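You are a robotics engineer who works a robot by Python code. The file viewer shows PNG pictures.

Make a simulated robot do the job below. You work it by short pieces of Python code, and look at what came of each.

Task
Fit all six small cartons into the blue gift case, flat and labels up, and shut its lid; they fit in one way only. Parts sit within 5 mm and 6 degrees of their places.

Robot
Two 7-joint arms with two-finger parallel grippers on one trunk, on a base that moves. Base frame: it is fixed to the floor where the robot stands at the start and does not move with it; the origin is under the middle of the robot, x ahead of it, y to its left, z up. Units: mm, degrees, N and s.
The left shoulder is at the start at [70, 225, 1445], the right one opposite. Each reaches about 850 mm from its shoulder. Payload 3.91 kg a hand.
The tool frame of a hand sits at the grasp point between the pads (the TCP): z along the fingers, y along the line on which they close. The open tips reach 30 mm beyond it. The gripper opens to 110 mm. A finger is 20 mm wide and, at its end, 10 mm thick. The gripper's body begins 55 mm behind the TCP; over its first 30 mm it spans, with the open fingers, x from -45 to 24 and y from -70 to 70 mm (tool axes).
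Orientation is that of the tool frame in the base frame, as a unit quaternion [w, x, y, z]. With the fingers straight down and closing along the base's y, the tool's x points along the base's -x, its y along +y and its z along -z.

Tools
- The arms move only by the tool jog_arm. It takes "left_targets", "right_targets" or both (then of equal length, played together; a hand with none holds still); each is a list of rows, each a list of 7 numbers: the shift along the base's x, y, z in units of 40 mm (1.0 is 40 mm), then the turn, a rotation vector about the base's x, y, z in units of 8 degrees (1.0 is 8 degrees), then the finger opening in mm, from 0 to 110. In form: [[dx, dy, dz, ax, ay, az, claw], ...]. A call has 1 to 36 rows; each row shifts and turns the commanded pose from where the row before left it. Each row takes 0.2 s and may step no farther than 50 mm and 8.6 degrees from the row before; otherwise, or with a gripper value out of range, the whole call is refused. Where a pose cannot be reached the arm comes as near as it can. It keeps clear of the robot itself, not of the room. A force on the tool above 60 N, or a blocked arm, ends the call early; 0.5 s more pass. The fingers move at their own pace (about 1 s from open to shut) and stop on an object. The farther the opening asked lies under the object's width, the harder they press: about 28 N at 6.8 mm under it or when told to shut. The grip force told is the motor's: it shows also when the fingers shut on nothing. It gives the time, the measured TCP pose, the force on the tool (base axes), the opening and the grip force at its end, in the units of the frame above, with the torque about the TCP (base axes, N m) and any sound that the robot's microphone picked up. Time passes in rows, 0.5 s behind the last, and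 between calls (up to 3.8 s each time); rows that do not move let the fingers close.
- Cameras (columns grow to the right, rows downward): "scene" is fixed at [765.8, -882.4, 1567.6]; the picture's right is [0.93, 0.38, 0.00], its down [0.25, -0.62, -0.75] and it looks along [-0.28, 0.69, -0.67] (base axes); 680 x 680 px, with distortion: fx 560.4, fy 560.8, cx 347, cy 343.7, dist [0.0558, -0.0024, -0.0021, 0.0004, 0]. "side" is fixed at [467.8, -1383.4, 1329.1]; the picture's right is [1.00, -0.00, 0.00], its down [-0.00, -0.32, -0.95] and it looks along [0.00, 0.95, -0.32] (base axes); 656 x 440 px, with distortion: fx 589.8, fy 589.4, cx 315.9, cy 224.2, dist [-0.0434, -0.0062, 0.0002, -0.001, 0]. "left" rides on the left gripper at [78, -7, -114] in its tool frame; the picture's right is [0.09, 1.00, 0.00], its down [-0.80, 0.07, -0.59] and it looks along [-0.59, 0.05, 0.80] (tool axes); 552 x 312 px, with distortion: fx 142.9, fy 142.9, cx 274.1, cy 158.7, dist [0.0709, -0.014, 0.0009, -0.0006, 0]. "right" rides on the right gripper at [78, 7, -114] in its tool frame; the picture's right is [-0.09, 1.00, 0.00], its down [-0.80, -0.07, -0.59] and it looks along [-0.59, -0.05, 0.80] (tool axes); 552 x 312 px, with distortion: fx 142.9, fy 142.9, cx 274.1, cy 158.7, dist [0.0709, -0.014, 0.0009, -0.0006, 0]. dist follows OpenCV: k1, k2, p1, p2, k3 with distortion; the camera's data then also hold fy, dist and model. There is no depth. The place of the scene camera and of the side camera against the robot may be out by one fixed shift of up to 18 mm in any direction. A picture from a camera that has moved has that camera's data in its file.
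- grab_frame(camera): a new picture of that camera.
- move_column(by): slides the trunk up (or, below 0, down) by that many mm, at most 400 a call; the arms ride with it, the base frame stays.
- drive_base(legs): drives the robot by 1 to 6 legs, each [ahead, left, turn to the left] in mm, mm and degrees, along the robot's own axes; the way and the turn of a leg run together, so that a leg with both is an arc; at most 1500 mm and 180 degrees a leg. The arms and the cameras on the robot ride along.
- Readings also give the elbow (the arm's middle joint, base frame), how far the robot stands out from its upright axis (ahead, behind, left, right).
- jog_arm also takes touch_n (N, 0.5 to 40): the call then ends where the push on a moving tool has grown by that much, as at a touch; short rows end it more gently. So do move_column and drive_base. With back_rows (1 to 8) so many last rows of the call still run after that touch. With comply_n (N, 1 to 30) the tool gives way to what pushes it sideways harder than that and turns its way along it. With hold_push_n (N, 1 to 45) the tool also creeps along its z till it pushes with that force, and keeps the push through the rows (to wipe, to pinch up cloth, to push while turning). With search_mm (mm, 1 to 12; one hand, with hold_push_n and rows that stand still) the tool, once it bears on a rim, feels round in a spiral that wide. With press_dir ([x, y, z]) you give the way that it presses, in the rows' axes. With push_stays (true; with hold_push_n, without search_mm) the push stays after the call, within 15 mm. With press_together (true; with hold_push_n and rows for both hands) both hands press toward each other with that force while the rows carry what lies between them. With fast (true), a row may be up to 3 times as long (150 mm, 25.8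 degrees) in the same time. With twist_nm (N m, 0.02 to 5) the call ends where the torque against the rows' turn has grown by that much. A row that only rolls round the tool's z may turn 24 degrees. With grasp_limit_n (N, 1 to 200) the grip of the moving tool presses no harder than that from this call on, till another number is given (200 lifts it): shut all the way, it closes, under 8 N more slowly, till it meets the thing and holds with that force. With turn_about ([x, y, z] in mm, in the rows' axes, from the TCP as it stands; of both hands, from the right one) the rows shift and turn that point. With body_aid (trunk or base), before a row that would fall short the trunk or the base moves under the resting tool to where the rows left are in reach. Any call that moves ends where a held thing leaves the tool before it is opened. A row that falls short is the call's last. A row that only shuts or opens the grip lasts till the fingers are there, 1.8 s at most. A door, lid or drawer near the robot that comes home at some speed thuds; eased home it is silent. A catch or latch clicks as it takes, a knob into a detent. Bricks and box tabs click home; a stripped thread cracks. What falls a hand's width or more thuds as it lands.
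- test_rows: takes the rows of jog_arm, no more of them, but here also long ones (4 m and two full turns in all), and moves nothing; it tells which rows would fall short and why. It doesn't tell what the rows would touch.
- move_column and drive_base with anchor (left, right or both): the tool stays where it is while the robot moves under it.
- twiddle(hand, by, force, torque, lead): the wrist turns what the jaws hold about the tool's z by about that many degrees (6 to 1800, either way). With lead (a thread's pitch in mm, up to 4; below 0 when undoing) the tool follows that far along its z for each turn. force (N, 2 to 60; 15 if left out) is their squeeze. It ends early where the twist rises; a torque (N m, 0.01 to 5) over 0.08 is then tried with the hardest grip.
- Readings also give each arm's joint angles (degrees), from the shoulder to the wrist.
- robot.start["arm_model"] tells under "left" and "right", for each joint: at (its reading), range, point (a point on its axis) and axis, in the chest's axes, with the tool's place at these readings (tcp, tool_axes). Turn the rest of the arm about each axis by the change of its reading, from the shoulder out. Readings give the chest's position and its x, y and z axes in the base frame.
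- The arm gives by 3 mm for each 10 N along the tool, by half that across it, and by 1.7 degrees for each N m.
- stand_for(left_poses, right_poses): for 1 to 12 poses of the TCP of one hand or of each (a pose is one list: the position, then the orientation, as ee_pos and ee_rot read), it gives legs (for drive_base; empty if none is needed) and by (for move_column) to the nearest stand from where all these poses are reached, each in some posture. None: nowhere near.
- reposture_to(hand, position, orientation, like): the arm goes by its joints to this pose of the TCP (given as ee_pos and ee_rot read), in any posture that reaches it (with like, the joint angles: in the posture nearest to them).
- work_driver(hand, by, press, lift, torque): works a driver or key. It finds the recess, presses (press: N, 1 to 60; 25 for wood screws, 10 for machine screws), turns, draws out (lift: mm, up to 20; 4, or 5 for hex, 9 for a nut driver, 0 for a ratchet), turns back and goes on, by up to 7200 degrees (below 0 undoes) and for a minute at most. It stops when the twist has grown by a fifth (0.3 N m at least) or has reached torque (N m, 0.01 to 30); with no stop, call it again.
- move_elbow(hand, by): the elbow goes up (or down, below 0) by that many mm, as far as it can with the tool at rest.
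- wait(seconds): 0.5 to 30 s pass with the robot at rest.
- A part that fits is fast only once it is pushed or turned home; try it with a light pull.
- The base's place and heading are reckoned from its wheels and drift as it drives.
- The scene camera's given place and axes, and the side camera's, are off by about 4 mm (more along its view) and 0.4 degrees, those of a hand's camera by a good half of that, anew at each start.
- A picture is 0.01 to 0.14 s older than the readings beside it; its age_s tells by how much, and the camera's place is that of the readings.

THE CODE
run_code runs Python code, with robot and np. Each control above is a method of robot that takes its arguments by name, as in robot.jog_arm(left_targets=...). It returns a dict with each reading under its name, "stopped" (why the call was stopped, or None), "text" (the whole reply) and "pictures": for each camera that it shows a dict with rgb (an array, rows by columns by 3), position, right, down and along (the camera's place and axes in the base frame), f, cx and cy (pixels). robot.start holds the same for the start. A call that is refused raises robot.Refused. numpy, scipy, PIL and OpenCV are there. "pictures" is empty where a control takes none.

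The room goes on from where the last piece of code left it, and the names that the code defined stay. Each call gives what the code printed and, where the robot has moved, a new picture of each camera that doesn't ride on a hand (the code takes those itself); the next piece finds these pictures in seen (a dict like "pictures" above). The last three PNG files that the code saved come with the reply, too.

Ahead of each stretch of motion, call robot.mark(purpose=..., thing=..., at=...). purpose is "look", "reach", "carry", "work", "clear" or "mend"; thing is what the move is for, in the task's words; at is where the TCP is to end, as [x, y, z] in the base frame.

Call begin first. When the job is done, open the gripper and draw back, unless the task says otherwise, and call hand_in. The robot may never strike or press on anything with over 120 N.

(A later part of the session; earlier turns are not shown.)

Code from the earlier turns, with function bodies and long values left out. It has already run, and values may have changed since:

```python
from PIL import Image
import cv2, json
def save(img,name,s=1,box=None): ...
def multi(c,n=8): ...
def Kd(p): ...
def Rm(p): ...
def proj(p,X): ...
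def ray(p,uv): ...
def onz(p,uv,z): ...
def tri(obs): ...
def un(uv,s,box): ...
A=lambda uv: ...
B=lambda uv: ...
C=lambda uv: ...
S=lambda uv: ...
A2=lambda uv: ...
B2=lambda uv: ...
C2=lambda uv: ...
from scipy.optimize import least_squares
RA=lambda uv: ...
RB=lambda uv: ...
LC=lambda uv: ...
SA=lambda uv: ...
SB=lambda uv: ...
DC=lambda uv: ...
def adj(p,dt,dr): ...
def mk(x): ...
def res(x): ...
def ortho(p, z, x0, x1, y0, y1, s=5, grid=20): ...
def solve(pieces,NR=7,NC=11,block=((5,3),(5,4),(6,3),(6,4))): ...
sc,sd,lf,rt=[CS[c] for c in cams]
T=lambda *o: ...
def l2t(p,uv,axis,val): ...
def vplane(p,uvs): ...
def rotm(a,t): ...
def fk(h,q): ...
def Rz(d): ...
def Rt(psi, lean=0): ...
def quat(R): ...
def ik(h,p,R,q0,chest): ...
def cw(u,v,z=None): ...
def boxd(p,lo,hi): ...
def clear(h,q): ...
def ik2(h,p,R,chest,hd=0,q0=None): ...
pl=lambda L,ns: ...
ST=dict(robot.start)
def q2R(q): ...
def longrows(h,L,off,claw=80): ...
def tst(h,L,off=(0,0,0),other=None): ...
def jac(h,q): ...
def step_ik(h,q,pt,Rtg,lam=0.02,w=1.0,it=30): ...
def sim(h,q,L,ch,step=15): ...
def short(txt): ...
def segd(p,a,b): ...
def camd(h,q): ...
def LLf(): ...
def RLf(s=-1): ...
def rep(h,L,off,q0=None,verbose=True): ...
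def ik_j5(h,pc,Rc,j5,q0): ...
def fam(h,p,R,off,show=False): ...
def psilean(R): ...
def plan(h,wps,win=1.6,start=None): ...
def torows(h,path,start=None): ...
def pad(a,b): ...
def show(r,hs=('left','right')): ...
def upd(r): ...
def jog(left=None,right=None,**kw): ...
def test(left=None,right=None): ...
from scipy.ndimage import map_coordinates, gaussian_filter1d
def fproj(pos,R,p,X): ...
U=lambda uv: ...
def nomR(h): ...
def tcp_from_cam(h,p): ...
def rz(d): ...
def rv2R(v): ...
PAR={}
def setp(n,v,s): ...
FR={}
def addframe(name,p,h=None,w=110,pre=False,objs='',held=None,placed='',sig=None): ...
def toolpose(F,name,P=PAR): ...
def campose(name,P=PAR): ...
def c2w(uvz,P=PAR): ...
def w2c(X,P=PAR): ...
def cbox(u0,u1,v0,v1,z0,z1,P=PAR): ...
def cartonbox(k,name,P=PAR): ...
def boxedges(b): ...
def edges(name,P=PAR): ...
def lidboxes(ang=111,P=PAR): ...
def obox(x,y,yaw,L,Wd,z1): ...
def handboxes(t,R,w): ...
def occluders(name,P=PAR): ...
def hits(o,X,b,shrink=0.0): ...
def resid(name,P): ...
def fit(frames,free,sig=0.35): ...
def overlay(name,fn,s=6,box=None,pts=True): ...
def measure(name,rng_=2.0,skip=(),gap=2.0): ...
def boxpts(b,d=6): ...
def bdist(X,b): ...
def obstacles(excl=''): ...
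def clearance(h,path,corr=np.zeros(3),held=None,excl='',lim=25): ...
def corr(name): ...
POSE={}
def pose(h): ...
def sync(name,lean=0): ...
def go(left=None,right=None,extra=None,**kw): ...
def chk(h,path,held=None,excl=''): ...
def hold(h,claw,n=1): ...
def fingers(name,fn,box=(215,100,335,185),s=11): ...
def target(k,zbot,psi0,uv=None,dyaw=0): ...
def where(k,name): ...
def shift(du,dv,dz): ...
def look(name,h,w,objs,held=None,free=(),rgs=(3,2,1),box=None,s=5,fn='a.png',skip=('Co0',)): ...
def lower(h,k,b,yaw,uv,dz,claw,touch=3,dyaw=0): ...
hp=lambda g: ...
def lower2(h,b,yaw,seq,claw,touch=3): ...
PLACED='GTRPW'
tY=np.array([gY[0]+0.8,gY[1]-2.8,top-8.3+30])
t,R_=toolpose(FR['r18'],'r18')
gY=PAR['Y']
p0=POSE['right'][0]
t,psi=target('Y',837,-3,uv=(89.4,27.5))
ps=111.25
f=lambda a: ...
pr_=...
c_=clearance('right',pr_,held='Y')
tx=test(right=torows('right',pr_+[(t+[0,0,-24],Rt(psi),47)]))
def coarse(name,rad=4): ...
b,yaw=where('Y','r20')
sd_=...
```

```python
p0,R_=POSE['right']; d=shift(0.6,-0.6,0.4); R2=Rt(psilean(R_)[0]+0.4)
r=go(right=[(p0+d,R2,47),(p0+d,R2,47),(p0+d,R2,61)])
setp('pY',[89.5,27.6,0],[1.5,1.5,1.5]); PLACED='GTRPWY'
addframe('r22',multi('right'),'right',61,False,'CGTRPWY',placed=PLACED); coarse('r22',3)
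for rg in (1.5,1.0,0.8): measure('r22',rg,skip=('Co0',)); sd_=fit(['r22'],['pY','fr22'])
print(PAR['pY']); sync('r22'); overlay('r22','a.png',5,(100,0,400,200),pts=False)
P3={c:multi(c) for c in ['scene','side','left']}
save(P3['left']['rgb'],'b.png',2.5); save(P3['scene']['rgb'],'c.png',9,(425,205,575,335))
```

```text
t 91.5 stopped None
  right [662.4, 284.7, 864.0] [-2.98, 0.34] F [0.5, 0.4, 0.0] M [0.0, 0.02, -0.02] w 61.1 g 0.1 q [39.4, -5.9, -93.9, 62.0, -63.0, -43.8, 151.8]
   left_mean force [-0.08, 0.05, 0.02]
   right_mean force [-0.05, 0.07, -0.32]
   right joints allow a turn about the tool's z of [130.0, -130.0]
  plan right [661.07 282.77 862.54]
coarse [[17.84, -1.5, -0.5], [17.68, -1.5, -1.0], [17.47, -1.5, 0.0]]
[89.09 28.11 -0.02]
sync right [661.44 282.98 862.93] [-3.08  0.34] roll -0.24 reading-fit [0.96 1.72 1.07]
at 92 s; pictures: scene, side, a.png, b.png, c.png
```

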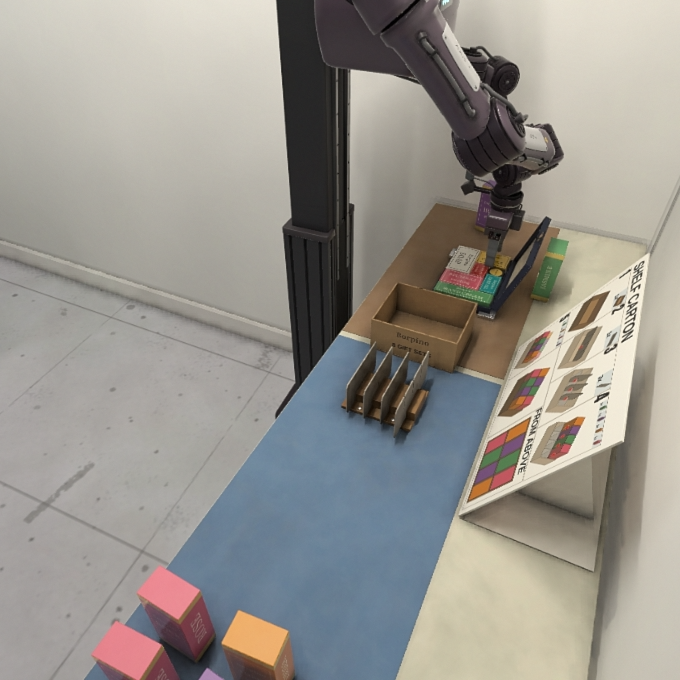

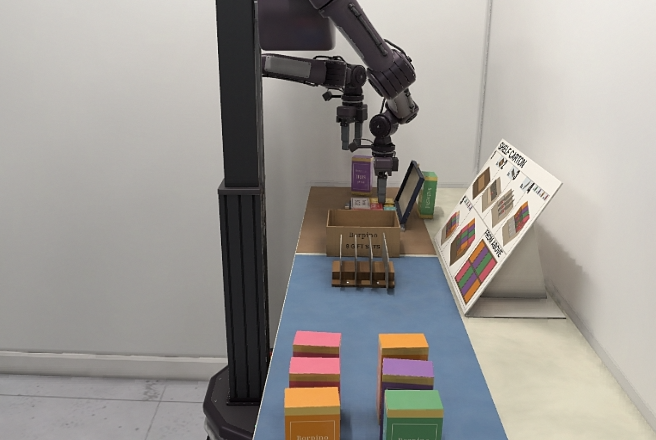

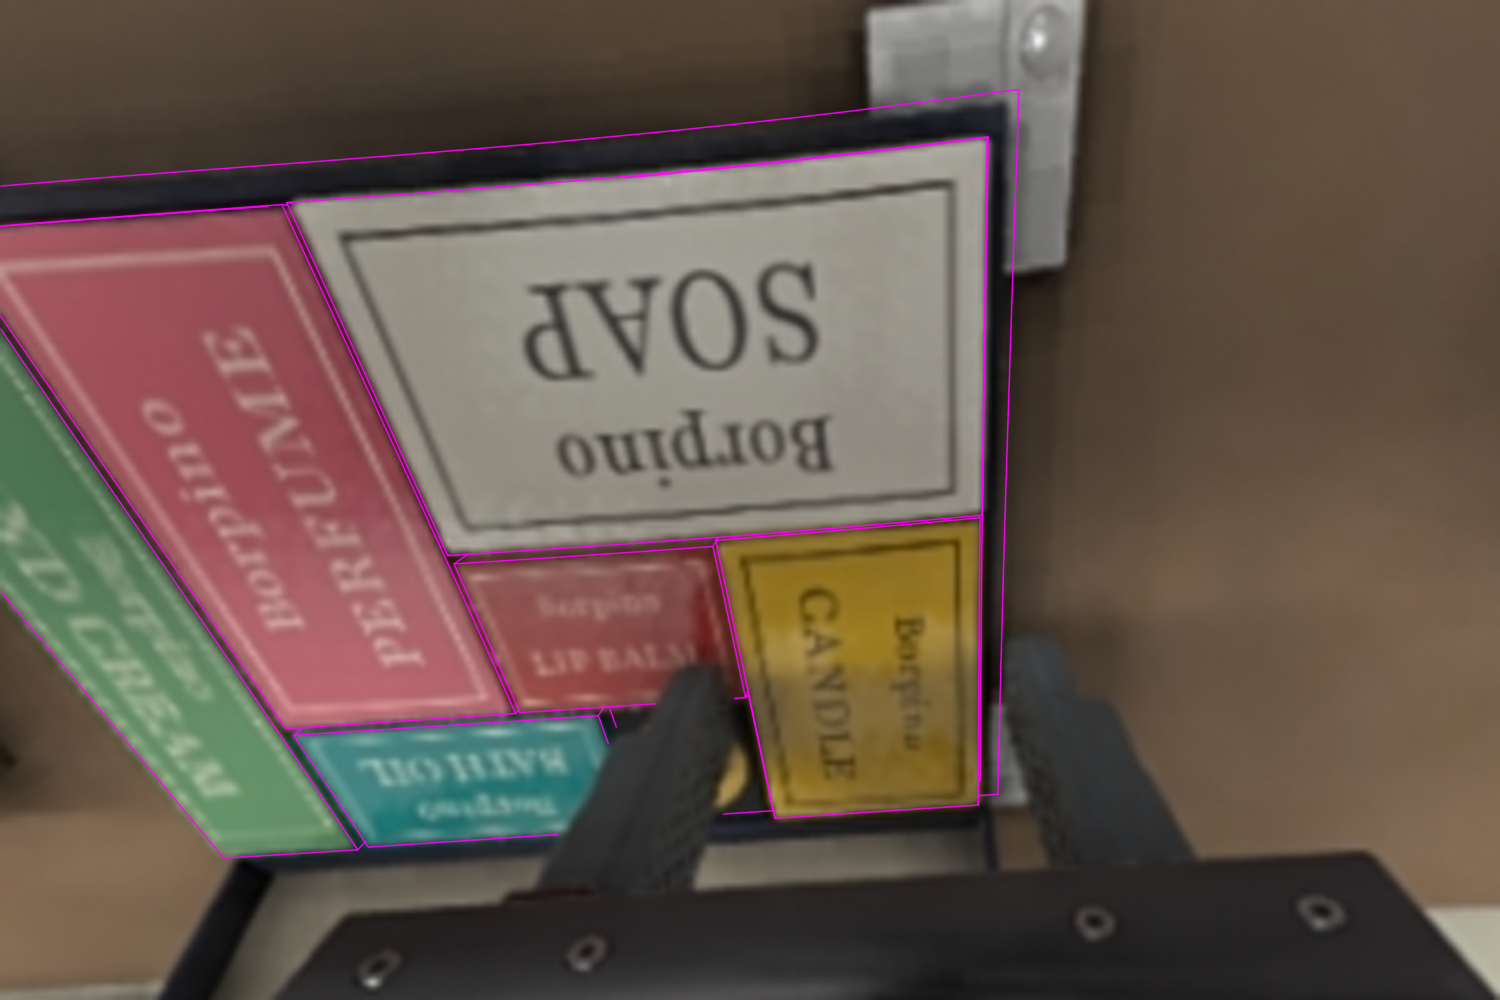

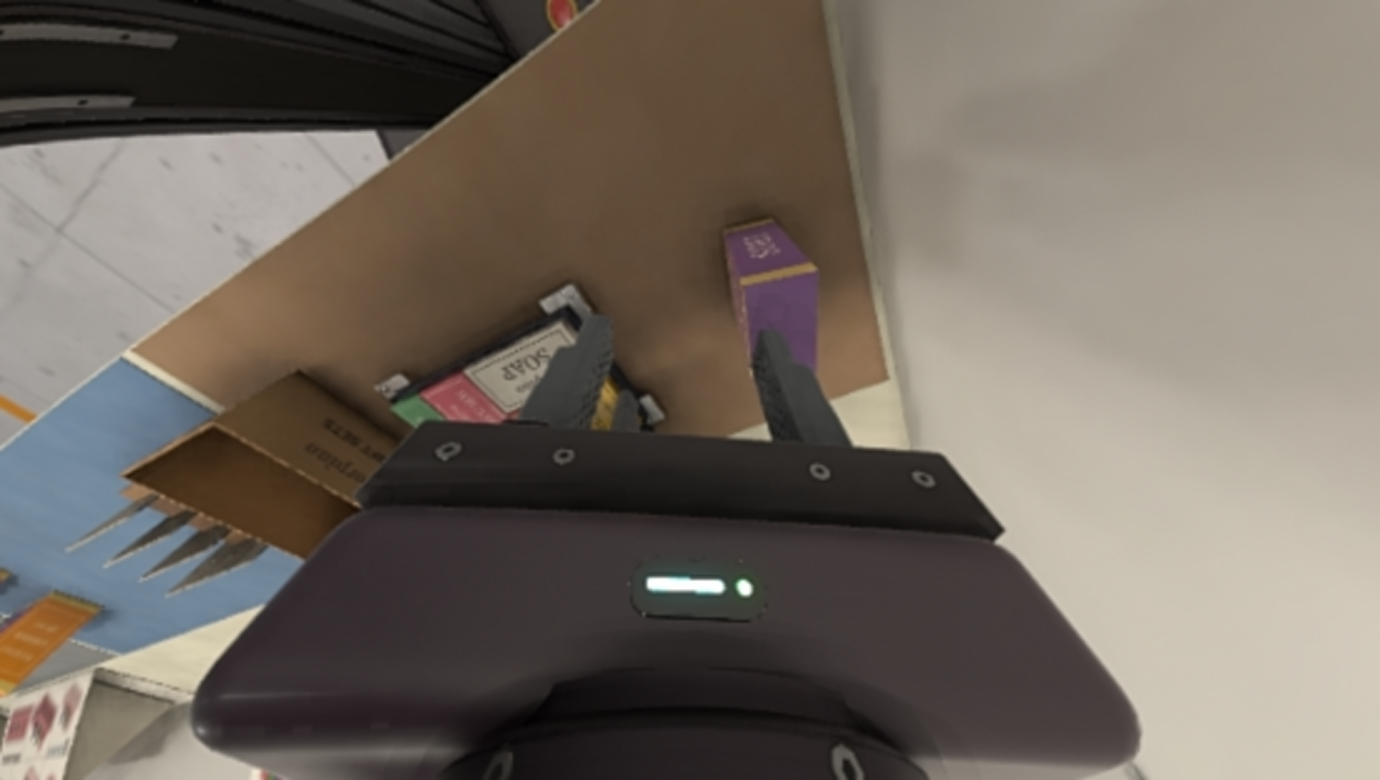

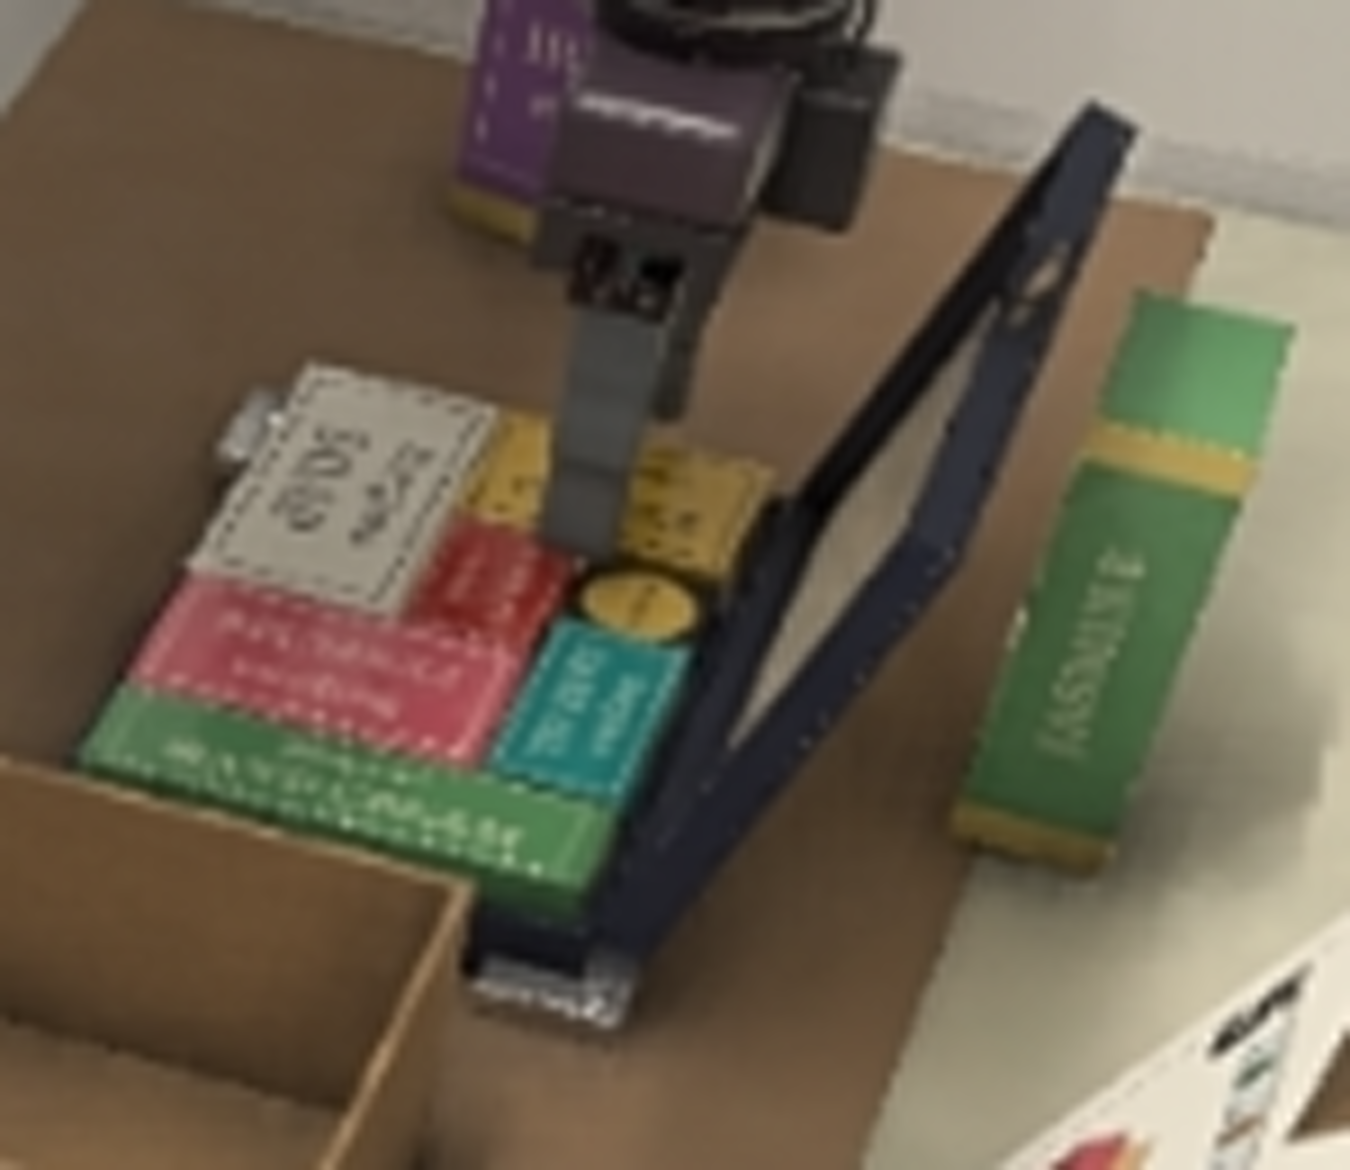

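```python
addframe('sc3',{**sc,'rgb':P3['scene']['rgb']},pre=True,placed=PLACED); PAR['fsc3']=PAR['fsc0'].copy()
addframe('sd3',{**sd,'rgb':P3['side']['rgb']},pre=True,placed=PLACED); PAR['fsd3']=PAR['fsd0'].copy()
fit(['sd0'],['fsd0']); PAR['fsd3']=PAR['fsd0'].copy()
def lidpt(s,v,n,th,hu,hz):
    a=np.radians(th); return c2w([hu-s*np.cos(a)+n*np.sin(a),v,hz+s*np.sin(a)+n*np.cos(a)])[0]
L1=lambda uv:un(uv,6,(270,0)); D4=lambda uv:un(uv,14,(385,150)); U=lambda uv:un(uv,2.5,(0,0))
def lobs(x):
    th,S_,N_,tl,tn,tw,tc=x; hu,hz=129.9,819.3; vl,vr=-4,201.5; f=lambda s,v,n:lidpt(s,v,n,th,hu,hz)
    return [('l1',L1((1540,513)),f(S_,vl,0)),('l1',L1((1103,942)),f(S_+tl,tc-tw/2,tn)),('l1',L1((1020,1008)),f(S_+tl,tc+tw/2,tn)),
     ('sc0',A2((1088,100)),f(S_,vl,0)),('sc0',A2((1137,128)),f(S_,vl,N_)),('sc0',A2((957,558)),f(S_,vr,N_)),('sc0',A2((908,535)),f(S_,vr,0)),
     ('sd0',D4((375,143)),f(S_,vl,0)),('sd0',D4((556,402)),f(S_,vr,N_)),('sd0',D4((484,382)),f(S_,vr,0)),
     ('sd0',D4((472,192)),f(S_+tl,tc-tw/2,tn)),('sc0',A2((1060,243)),f(S_+tl,tc-tw/2,tn)),('sc0',A2((1012,325)),f(S_,tc+tw/2,tn))]
def lres(x): return np.concatenate([fproj(*campose(n),FR[n]['p'],X[None])[0][0]-uv for n,uv,X in lobs(x)])
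s=least_squares(lres,[111,134,17,14,8,26,99],loss='soft_l1',f_scale=0.5); LID=s.x; print(LID,s.fun.reshape(-1,2).round(1).tolist())
def lidover(name,fn,box,s,th=None,LIDp=None):
    t0,S_,N_,tl,tn,tw,tc=LID if LIDp is None else LIDp; th=t0 if th is None else th; f=lambda s_,v,n:lidpt(s_,v,n,th,129.9,819.3); F=FR[name]
    im=cv2.resize(F['p']['rgb'][box[1]:box[3],box[0]:box[2]],None,fx=s,fy=s,interpolation=cv2.INTER_CUBIC); im=(255*(im/255.)**0.7).astype(np.uint8)
    loops=[[f(0,-4,n),f(S_,-4,n),f(S_,201.5,n),f(0,201.5,n),f(0,-4,n)] for n in (0,N_)]+[[f(S_,tc-tw/2,tn),f(S_+tl,tc-tw/2,tn),f(S_+tl,tc+tw/2,tn),f(S_,tc+tw/2,tn),f(S_,tc-tw/2,tn)]]
    for L in loops:
        X=np.vstack([np.linspace(L[i],L[i+1],20) for i in range(4)]); u,ok=fproj(*campose(name),F['p'],X); u=(u[ok]-box[:2]+0.5)*s-0.5
        cv2.polylines(im,[np.round(u).astype(np.int32)],False,(255,0,255),1,cv2.LINE_AA)
    Image.fromarray(im).save(fn)
lidover('l1','a.png',(330,40,552,200),6); lidover('sc3','b.png',(480,205,570,325),10); lidover('sd3','c.png',(385,150,445,235),14)
```

```text
[110.01 136.52  12.2   13.29   3.16  19.37  98.38] [[-0.3, -2.8], [0.2, 0.2], [-0.1, -0.6], [0.6, 0.1], [0.0, -0.2], [0.2, 0.5], [0.2, -0.2], [-0.1, -1.0], [-0.4, -0.8], [0.4, -1.0], [-0.6, -1.3], [0.1, 0.4], [-0.2, 0.7]]
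at 92 s; pictures: a.png, b.png, c.png
```

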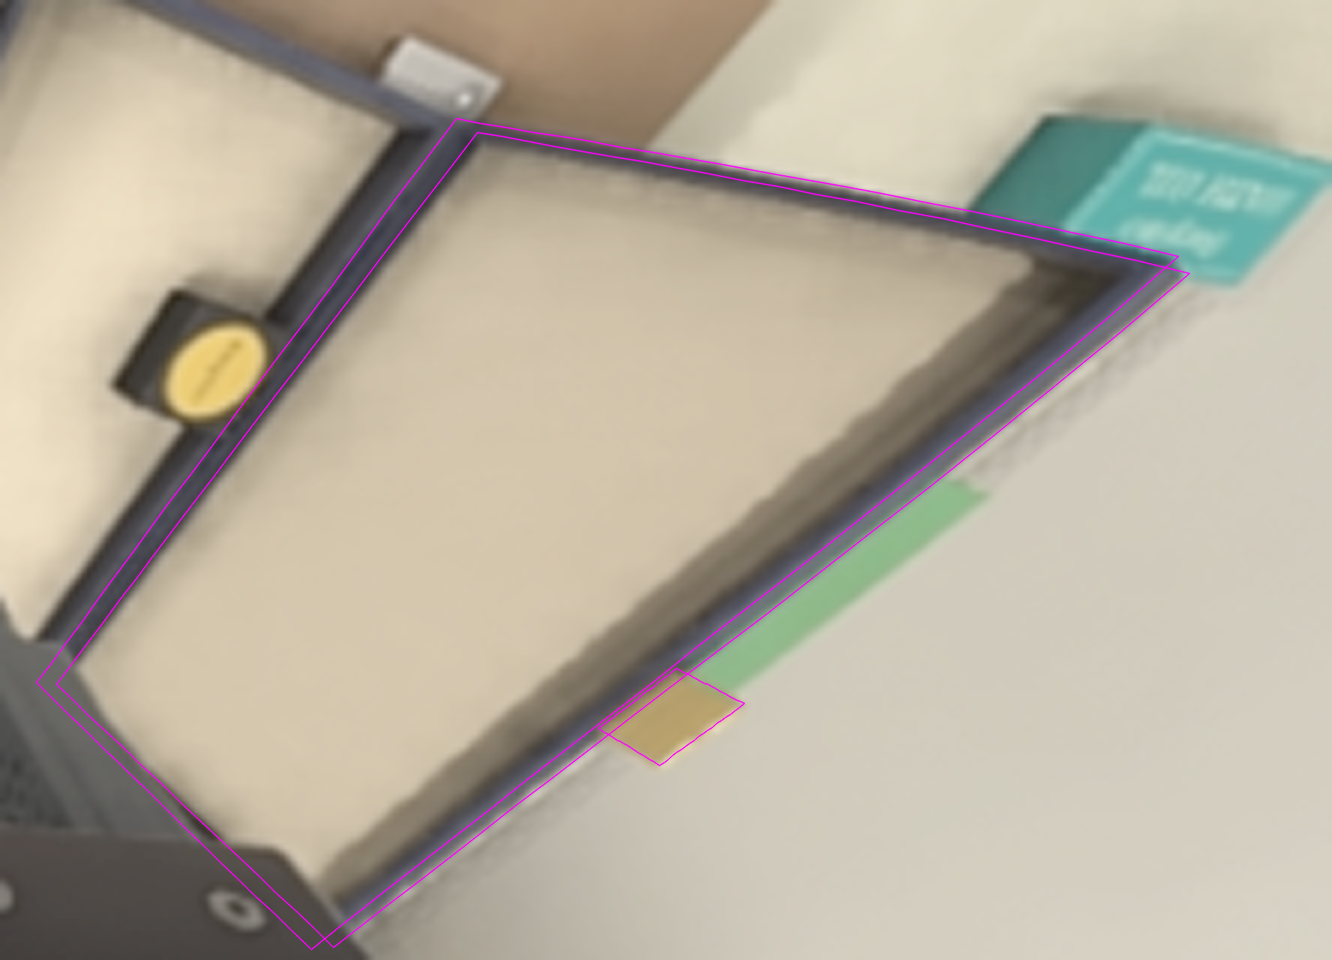

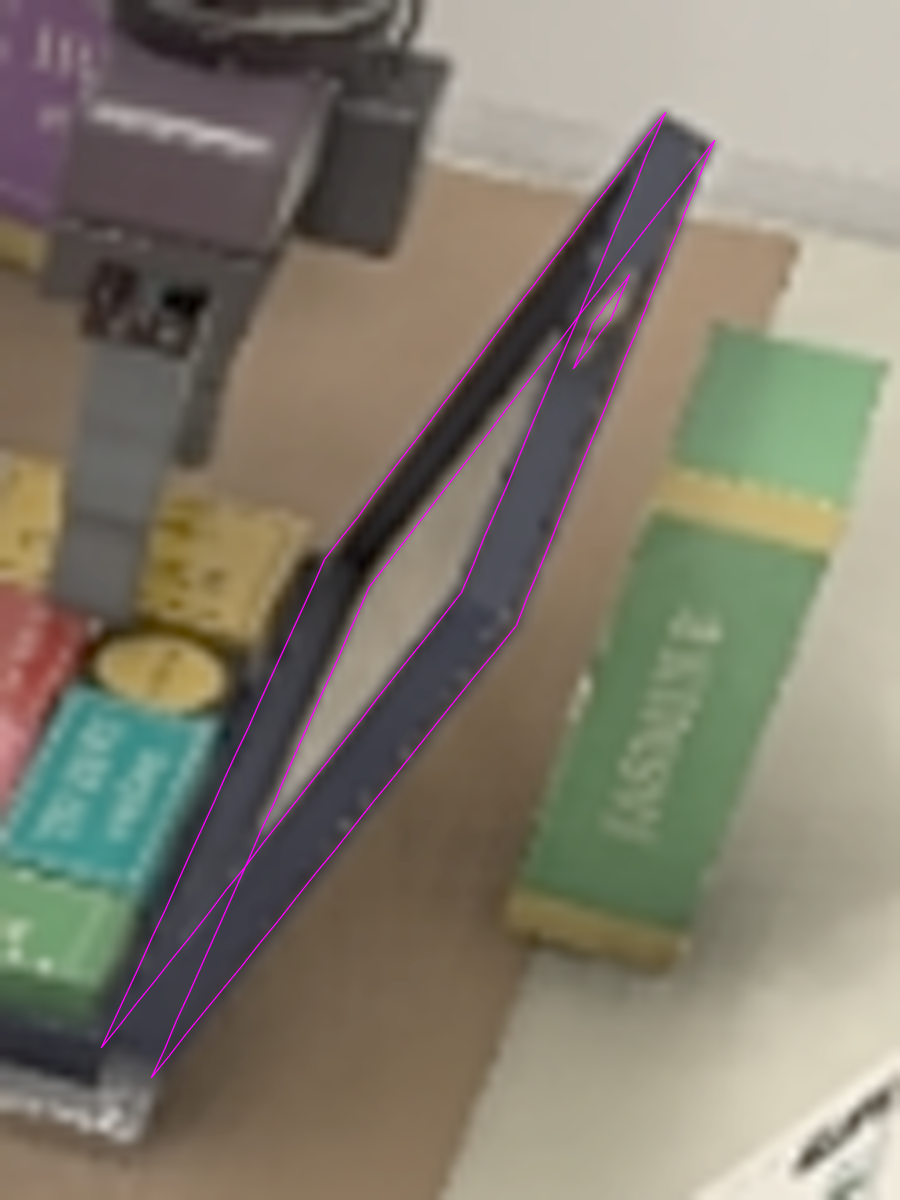

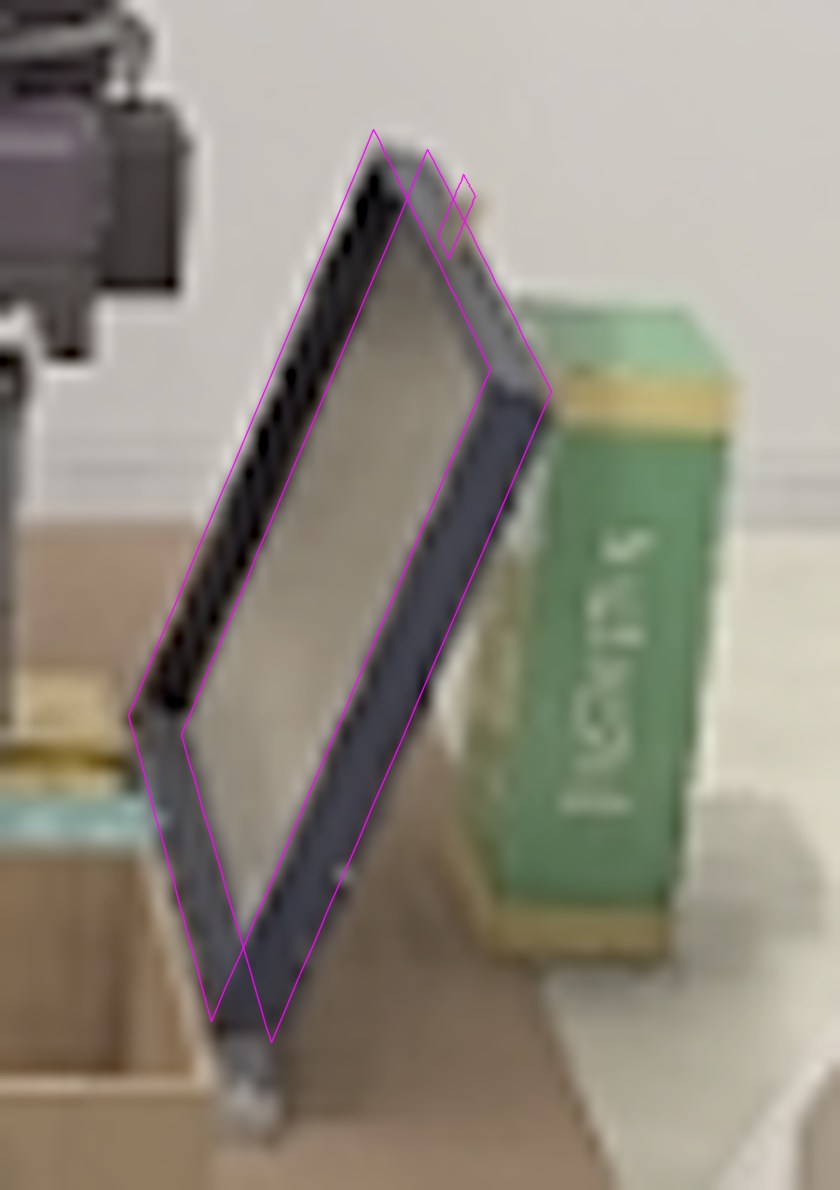

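```python
def lidboxes(ang=110.3,P=PAR):
    hp=c2w([129.9,98.7,819.3],P)[0]; R=rz(P['case'][2])@rv2R([0,ang,0])
    return [(hp+R@[-67.75,0,7.5],R,np.array([67.75,103,7.5])),(hp+R@[-142.5,0,3.5],R,np.array([7.3,10,1.2]))]
PSI=PAR['case'][2]
def arcpose(th,s0=146.5,n0=3.5,a=3,b=5.5,v=98.4,lean=0,psi=PSI):
    Q=lidpt(s0,v,n0,th,129.9,819.3); R=Rt(psi,lean); sg=1 if abs((psi-PSI+180)%360-180)<90 else -1
    return Q+R@np.array([sg*a,0,b-30]),R
def arc(ths,claw,**k): return [(*arcpose(th,**k),claw) for th in ths]
t0_,_=arcpose(110.3); print(t0_,arcpose(0)[0])
p0,R_=POSE['right']
pr_=plan('right',[(p0+[0,0,22],PSI,0,61,18),(p0+[15,-25,90],PSI,0,55,40),(t0_+[-42,15,20],PSI,0,44,40),(t0_+[-4,0,22],PSI,0,40,30)])
chk('right',pr_)
print(test(right=torows('right',pr_+arc([110.3,95,80,65,50,35,20,10,0],30))))
POSE['left']=(np.array(ST['left_ee_pos']),Rt(-35))
for ln in (0,-10):
    pl_=[(np.array([680,330,1000.]),Rt(-20,-8),40),(t0_+[-4,0,22],Rt(PSI,ln),40)]+arc([110.3,95,80,65,50,35,20,10,0],30,lean=ln)
    away=[(p0+[0,-30,70],R_,60),(np.array([640,-100,940.]),Rt(20),60)]
    rl_=torows('left',[(POSE['left'][0],POSE['left'][1],40)]*2+pl_)
    print(ln,test(left=rl_,right=torows('right',away)))
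```

```text
[749.49 207.22 979.99] [549.15 217.62 847.3 ]
right 8 rows; right hand would fall short: row 6 (row 6: joint 5, 7 at its end (1 is at the shoulder); short by 33.0 mm and 0.0 degrees; another posture of the arm reaches the last pose; with body_aid the robot looks for a place from which the rows are in reach) {('hand', 'w2'): (16.4, 0), ('hand', 'blk'): (7.9, 0), ('hand', 'Y'): (5.1, 0), ('hand', 'R'): (3.8, 0), ('hand', 'T'): (22.4, 0), ('hand', 'tab'): (15.4, 7)}
right hand would fall short: row 6, 11, 12 (row 6: joint 5, 7 at its end (1 is at the shoulder); short by 33.0 mm and 0.0 degrees; another posture of the arm reaches the last pose; with body_aid the robot looks for a place from which the rows are in reach)
0 every row is in reach
-10 every row is in reach
at 92 s; pictures: scene, side
```

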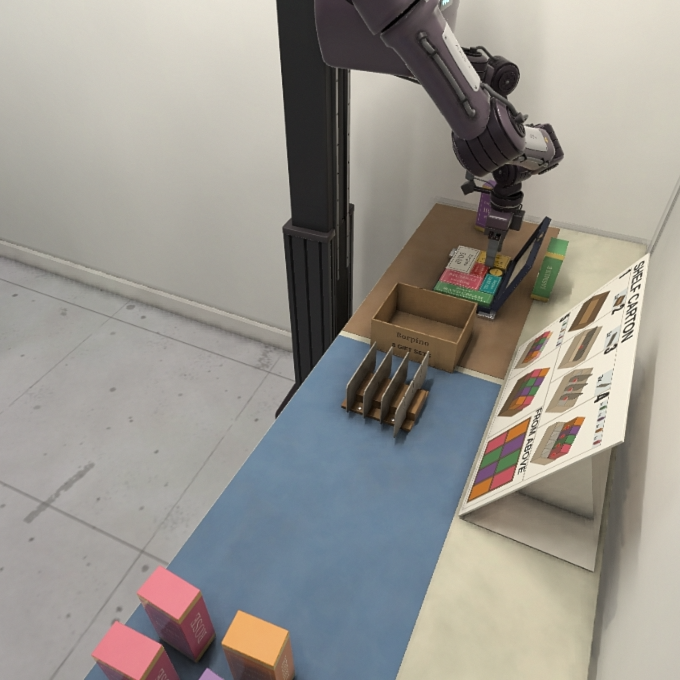

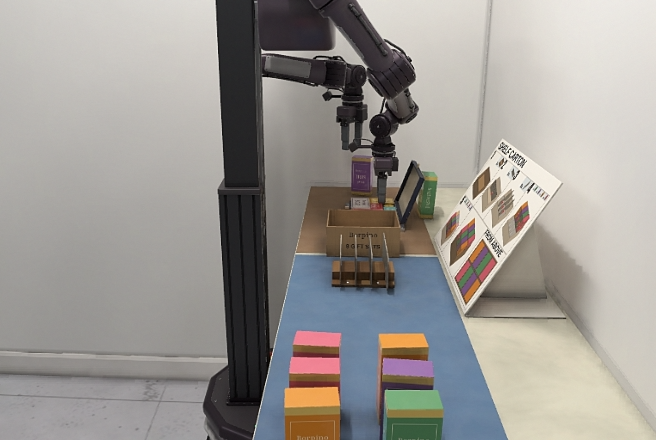

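```python
p0,R_=POSE['right']
pr_=plan('right',[(p0+[0,0,22],PSI,0,61,18),(p0+[-6,-55,68],PSI+4,0,61,40),([640,40,945],15,0,61,45),([640,-140,950],30,0,61,45)])
POSE['left']=(np.array(ST['left_ee_pos'])+[-0.5,0,1.5],Rt(-35))
hov=t0_+[-2,0,24]
pl_=plan('left',[([670,340,1002],-22,-5,52,42),(t0_+[-18,30,27],PSI-2,-2,42,40),(hov,PSI,0,40,22)])
pl_=hold('left',62,7)+pl_
cl=clearance('left',pl_); cr=clearance('right',pr_); tx=test(left=torows('left',pl_+arc([110.3,95,80,65,50,35,20,10,0],30)),right=torows('right',pr_)); print(len(pl_),len(pr_),cl,cr,tx)
for i in range(min(len(pl_),len(pr_))): print(np.linalg.norm(pl_[i][0]-pr_[i][0]).round(0),end=' ')
assert 'every row' in tx
robot.mark(purpose='reach',thing='tab of the gift case lid; right hand draws back',at=list(map(float,t0_)))
r=go(left=pl_,right=pr_)
addframe('l13',multi('left'),'left',40,False,'CGTRPWY',placed=PLACED); coarse('l13')
for rg in (1.5,1.0,0.8): measure('l13',rg,skip=('Co0',)); sd_=fit(['l13'],['fl13'])
print(PAR['fl13'],sd_); sync('l13'); overlay('l13','a.png',4,(100,0,450,200),pts=False); lidover('l13','b.png',(215,95,335,185),11)
```

```text
17 13 {('hand', 'tab'): (16.4, 15)} {('hand', 'w2'): (16.5, 0), ('hand', 'blk'): (8.0, 0), ('hand', 'Y'): (5.2, 0), ('hand', 'R'): (3.9, 0), ('hand', 'T'): (22.4, 0)} every row is in reach
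205.0 199.0 206.0 228.0 264.0 305.0 346.0 380.0 399.0 416.0 434.0 445.0 430.0 t 97.1 stopped None
  left [748.0, 205.7, 1003.4] [-2.64, 0.12] F [0.2, 0.6, 0.0] M [-0.05, 0.0, 0.0] w 40.0 g 0.2 q [-2.8, 4.8, -36.8, 106.1, 11.1, -101.1, 23.3]
  right [641.0, -140.0, 951.0] [30.13, 0.38] F [-0.2, -0.1, -0.1] M [-0.01, -0.03, 0.03] w 61.1 g 0.0 q [41.9, 77.6, -91.3, 118.1, -48.7, -29.2, 89.4]
   left joints allow a turn about the tool's z of [0.0, -190.0]
   right joints allow a turn about the tool's z of [80.0, -260.0]
  plan left [ 747.49  207.22 1003.99]
  plan right [ 640. -140.  950.]
coarse [[19.56, -0.5, 2.0], [19.41, -0.5, 2.5], [19.41, 0.0, 2.0]]
[-0.3   1.92  0.62  0.06  0.02  0.2 ] {'fl13': array([0.34, 0.38, 0.35, 0.11, 0.11, 0.07])}
sync left [ 747.79  206.05 1003.45] [-2.49  0.  ] roll 0.06 reading-fit [ 0.21 -0.35 -0.05]
at 97 s; pictures: scene, side, a.png, b.png
```

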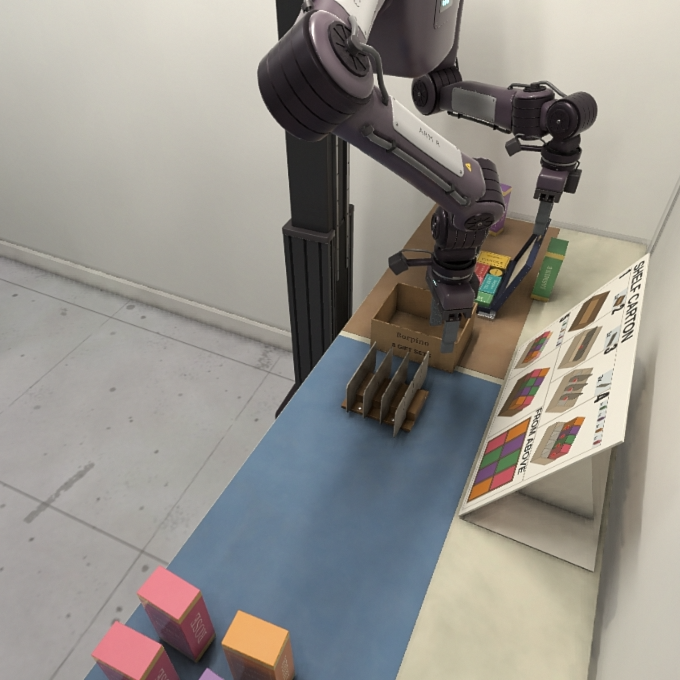

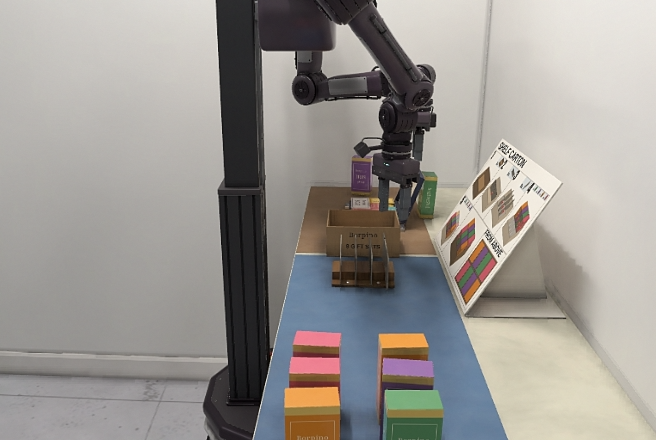

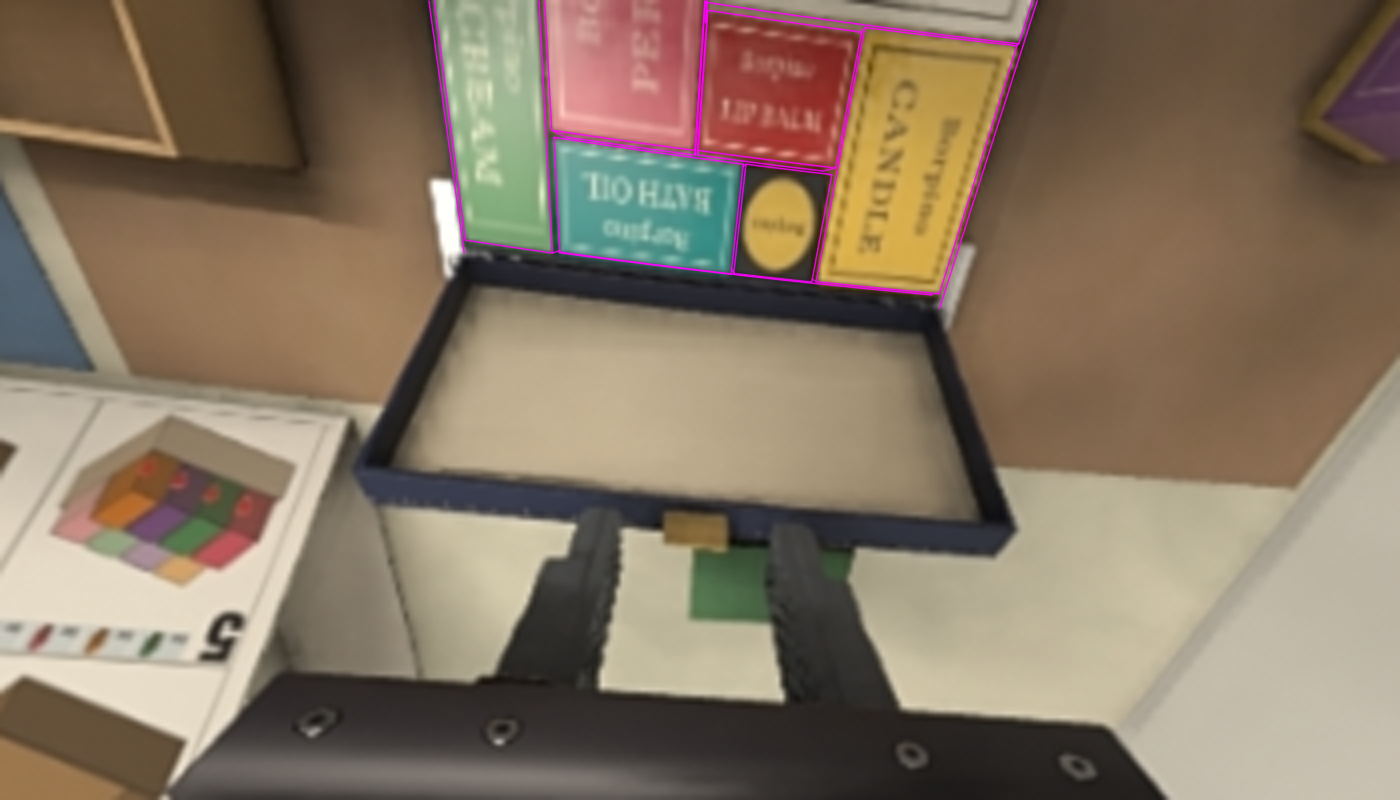

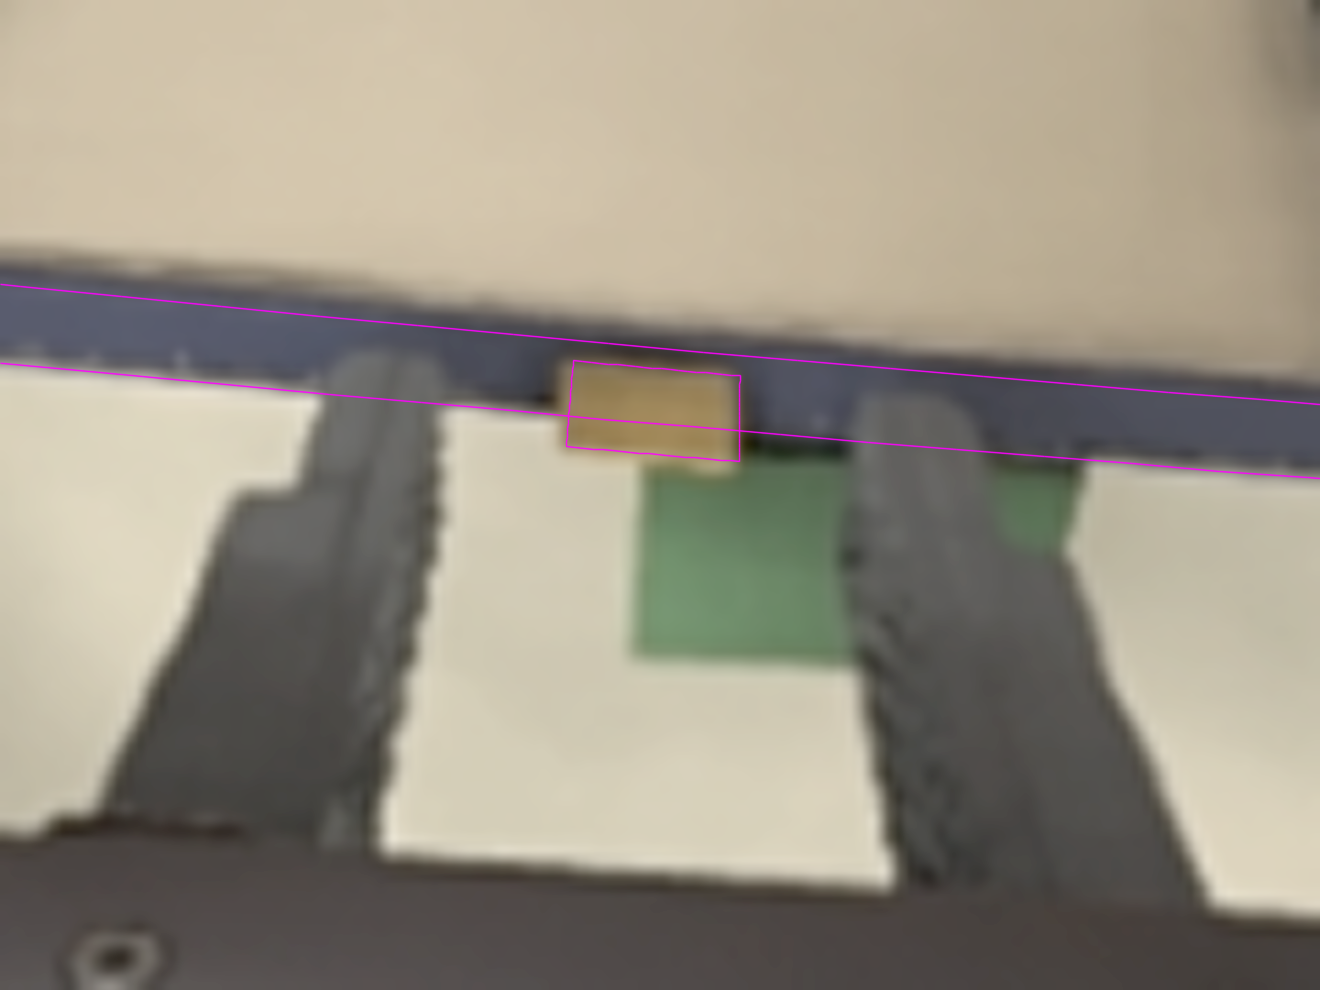

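```python
Z4=lambda uv:un(uv,4,(100,0)); Z11=lambda uv:un(uv,11,(215,95))
def lobs2(x):
    th,S_,N_,tl,tn,tw,tc=x[:7]; hu,hz=x[7:9]; vl,vr=-4,201.7; f=lambda s,v,n:lidpt(s,v,n,th,hu,hz); tt=2
    return [('l1',L1((1540,513)),f(S_,vl,0),.5),('l1',L1((1103,942)),f(S_+tl,tc-tw/2,tn),1),('l1',L1((1020,1008)),f(S_+tl,tc+tw/2,tn),1),
     ('sc0',A2((1088,100)),f(S_,vl,0),.7),('sc0',A2((1137,128)),f(S_,vl,N_),.7),('sc0',A2((957,558)),f(S_,vr,N_),.7),('sc0',A2((908,535)),f(S_,vr,0),.7),
     ('sd0',D4((375,143)),f(S_,vl,0),.5),('sd0',D4((556,402)),f(S_,vr,N_),.5),
     ('l13',Z4((1017,527)),f(S_,vl,0),1),('l13',Z4((356,468)),f(S_,vr,0),1),('l13',Z4((995,554)),f(S_,vl,N_),1),('l13',Z4((372,502)),f(S_,vr,N_),1),
     ('l13',Z11((560,358)),f(S_,tc+tw/2,tn),1),('l13',Z11((742,372)),f(S_,tc-tw/2,tn),1),('l13',Z11((556,452)),f(S_+tl,tc+tw/2,tn+tt),1),('l13',Z11((740,476)),f(S_+tl,tc-tw/2,tn+tt),1),
     ('l13',Z4((462,258)),f(0,vr,0),.3),('l13',Z4((942,307)),f(0,vl,0),.3)]
def lres2(x): return np.concatenate([(fproj(*campose(n),FR[n]['p'],X[None])[0][0]-uv)*w for n,uv,X,w in lobs2(x)]+[[(x[7]-129.9)/2,(x[8]-820)/3,(x[1]-134)/2]])
s=least_squares(lres2,np.r_[LID,129.9,820],loss='soft_l1',f_scale=0.5); X2=s.x; print(X2,s.fun[:-3].reshape(-1,2).round(1).tolist())
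th,S_,N_,tl,tn,tw,tc,hu,hz=X2
print('rim top',w2c(lidpt(S_,tc,0,th,hu,hz)),'tab base',w2c(lidpt(S_,tc,tn+1,th,hu,hz)),'tab tip',w2c(lidpt(S_+tl,tc,tn+1,th,hu,hz)))
save(FR['l13']['p']['rgb'],'a.png',7,(175,45,365,150))
```

```text
[110.06 134.07  12.94  14.34   3.85  20.67  98.79 130.16 820.37] [[-1.0, -1.6], [0.3, -0.0], [-0.9, -0.2], [0.1, 0.4], [-0.0, 0.3], [0.1, 0.8], [-0.2, 0.2], [-0.2, -0.3], [-0.1, -0.1], [0.3, 0.7], [-0.7, 0.2], [0.4, 0.7], [-0.4, -0.2], [0.4, -0.2], [-0.1, -0.1], [-0.0, 0.7], [-0.2, -0.1], [0.1, -0.5], [-0.3, 0.0]]
rim top [[176.14  98.79 946.31]] tab base [[180.7   98.79 944.64]] tab tip [[185.62  98.79 958.12]]
at 97 s; pictures: a.png
```

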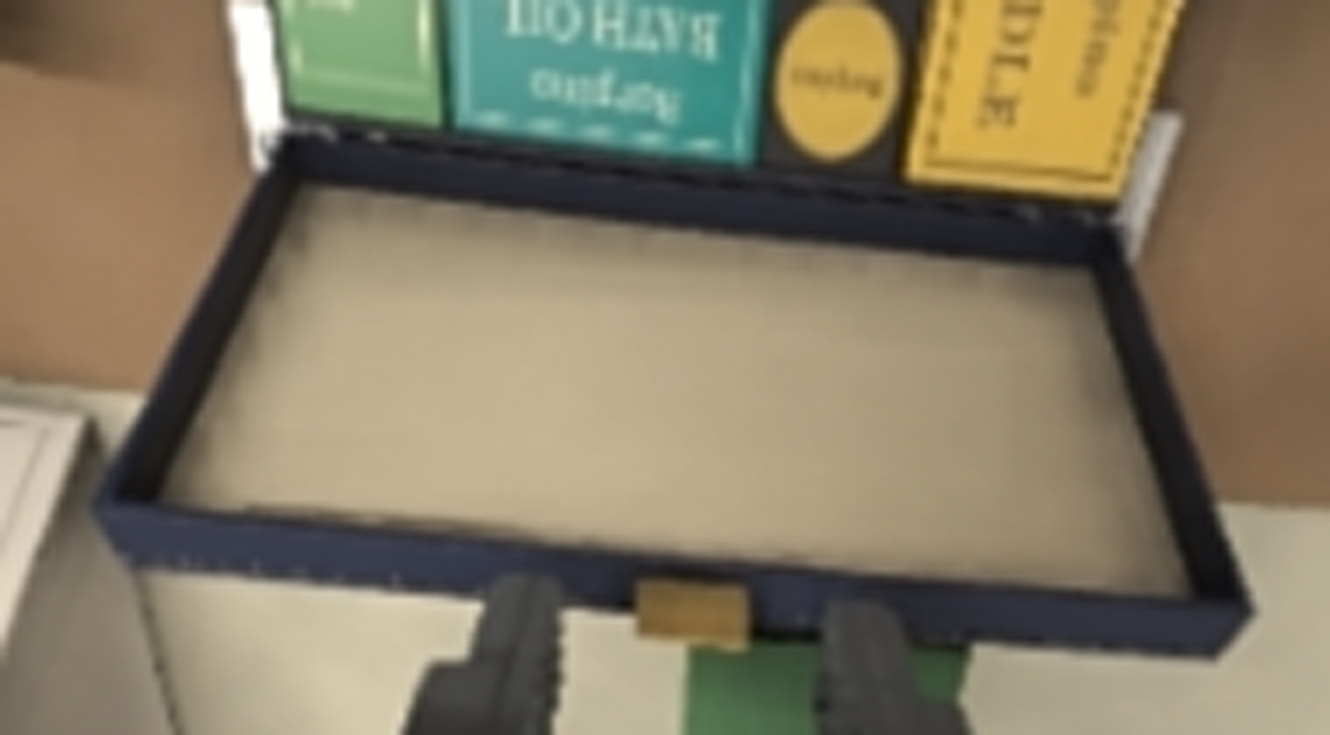

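```python
HU,HZ=130.15,820.3
def arcpose(th,s0=144.4,n0=4.8,a=3,b=5.5,v=98.8):
    Q=lidpt(s0,v,n0,th,HU,HZ); R=Rt(PSI); return Q+R@np.array([a,0,b-30]),R
t1,R1=arcpose(110.1); p0,R_=POSE['left']; print(p0,t1)
path=[(p0+(t1-p0)*np.array([min(1,f*2),min(1,f*2),f]),R1,34) for f in (0.2,0.45,0.7,0.9,1.0)]
tx=test(left=torows('left',path+arc(np.linspace(103,0,16),12))); print(tx); assert 'every row' in tx
r=go(left=path,touch_n=3)
if r['stopped'] is None:
    r=go(left=hold('left',12),grasp_limit_n=8)
addframe('l14',multi('left'),'left',20,False,'CGTRPWY',placed=PLACED); coarse('l14')
for rg in (1.5,1.0,0.8): measure('l14',rg,skip=('Co0',)); sd_=fit(['l14'],['fl14'])
print(toolpose(FR['l14'],'l14')[0]); save(FR['l14']['p']['rgb'],'a.png',10,(215,95,335,185))
s_=multi('scene'); save(s_['rgb'],'b.png',12,(505,195,575,275))
```

```text
[ 747.79  206.05 1003.45] [749.74 206.8  978.76]
every row is in reach
t 98.5 stopped None
  left [749.3, 207.4, 977.8] [-3.55, 0.35] F [-0.4, -0.1, -0.6] M [-0.01, 0.03, 0.0] w 34.1 g 0.1 q [-3.4, 4.2, -36.0, 102.3, 10.6, -97.3, 22.0]
   left joints allow a turn about the tool's z of [10.0, -200.0]
  plan left [749.74 206.8  978.76]
t 100.0 stopped None
  left [749.7, 207.5, 977.9] [-3.55, 0.0] F [1.1, 1.2, 1.3] M [-0.01, 0.06, -0.02] w 19.5 g 8.0 q [-3.4, 4.3, -36.1, 102.3, 10.7, -97.1, 22.1]
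   left_mean force [-0.09, 0.22, 0.16]
   right_mean force [0.33, 0.2, -0.14]
   left joints allow a turn about the tool's z of [10.0, -200.0]
  plan left [749.74 206.8  978.76]
coarse [[19.24, 1.5, 0.0], [19.23, 2.0, 0.0], [18.99, 2.0, -0.5]]
[749.96 206.56 978.62]
at 100 s; pictures: scene, side, a.png, b.png
```

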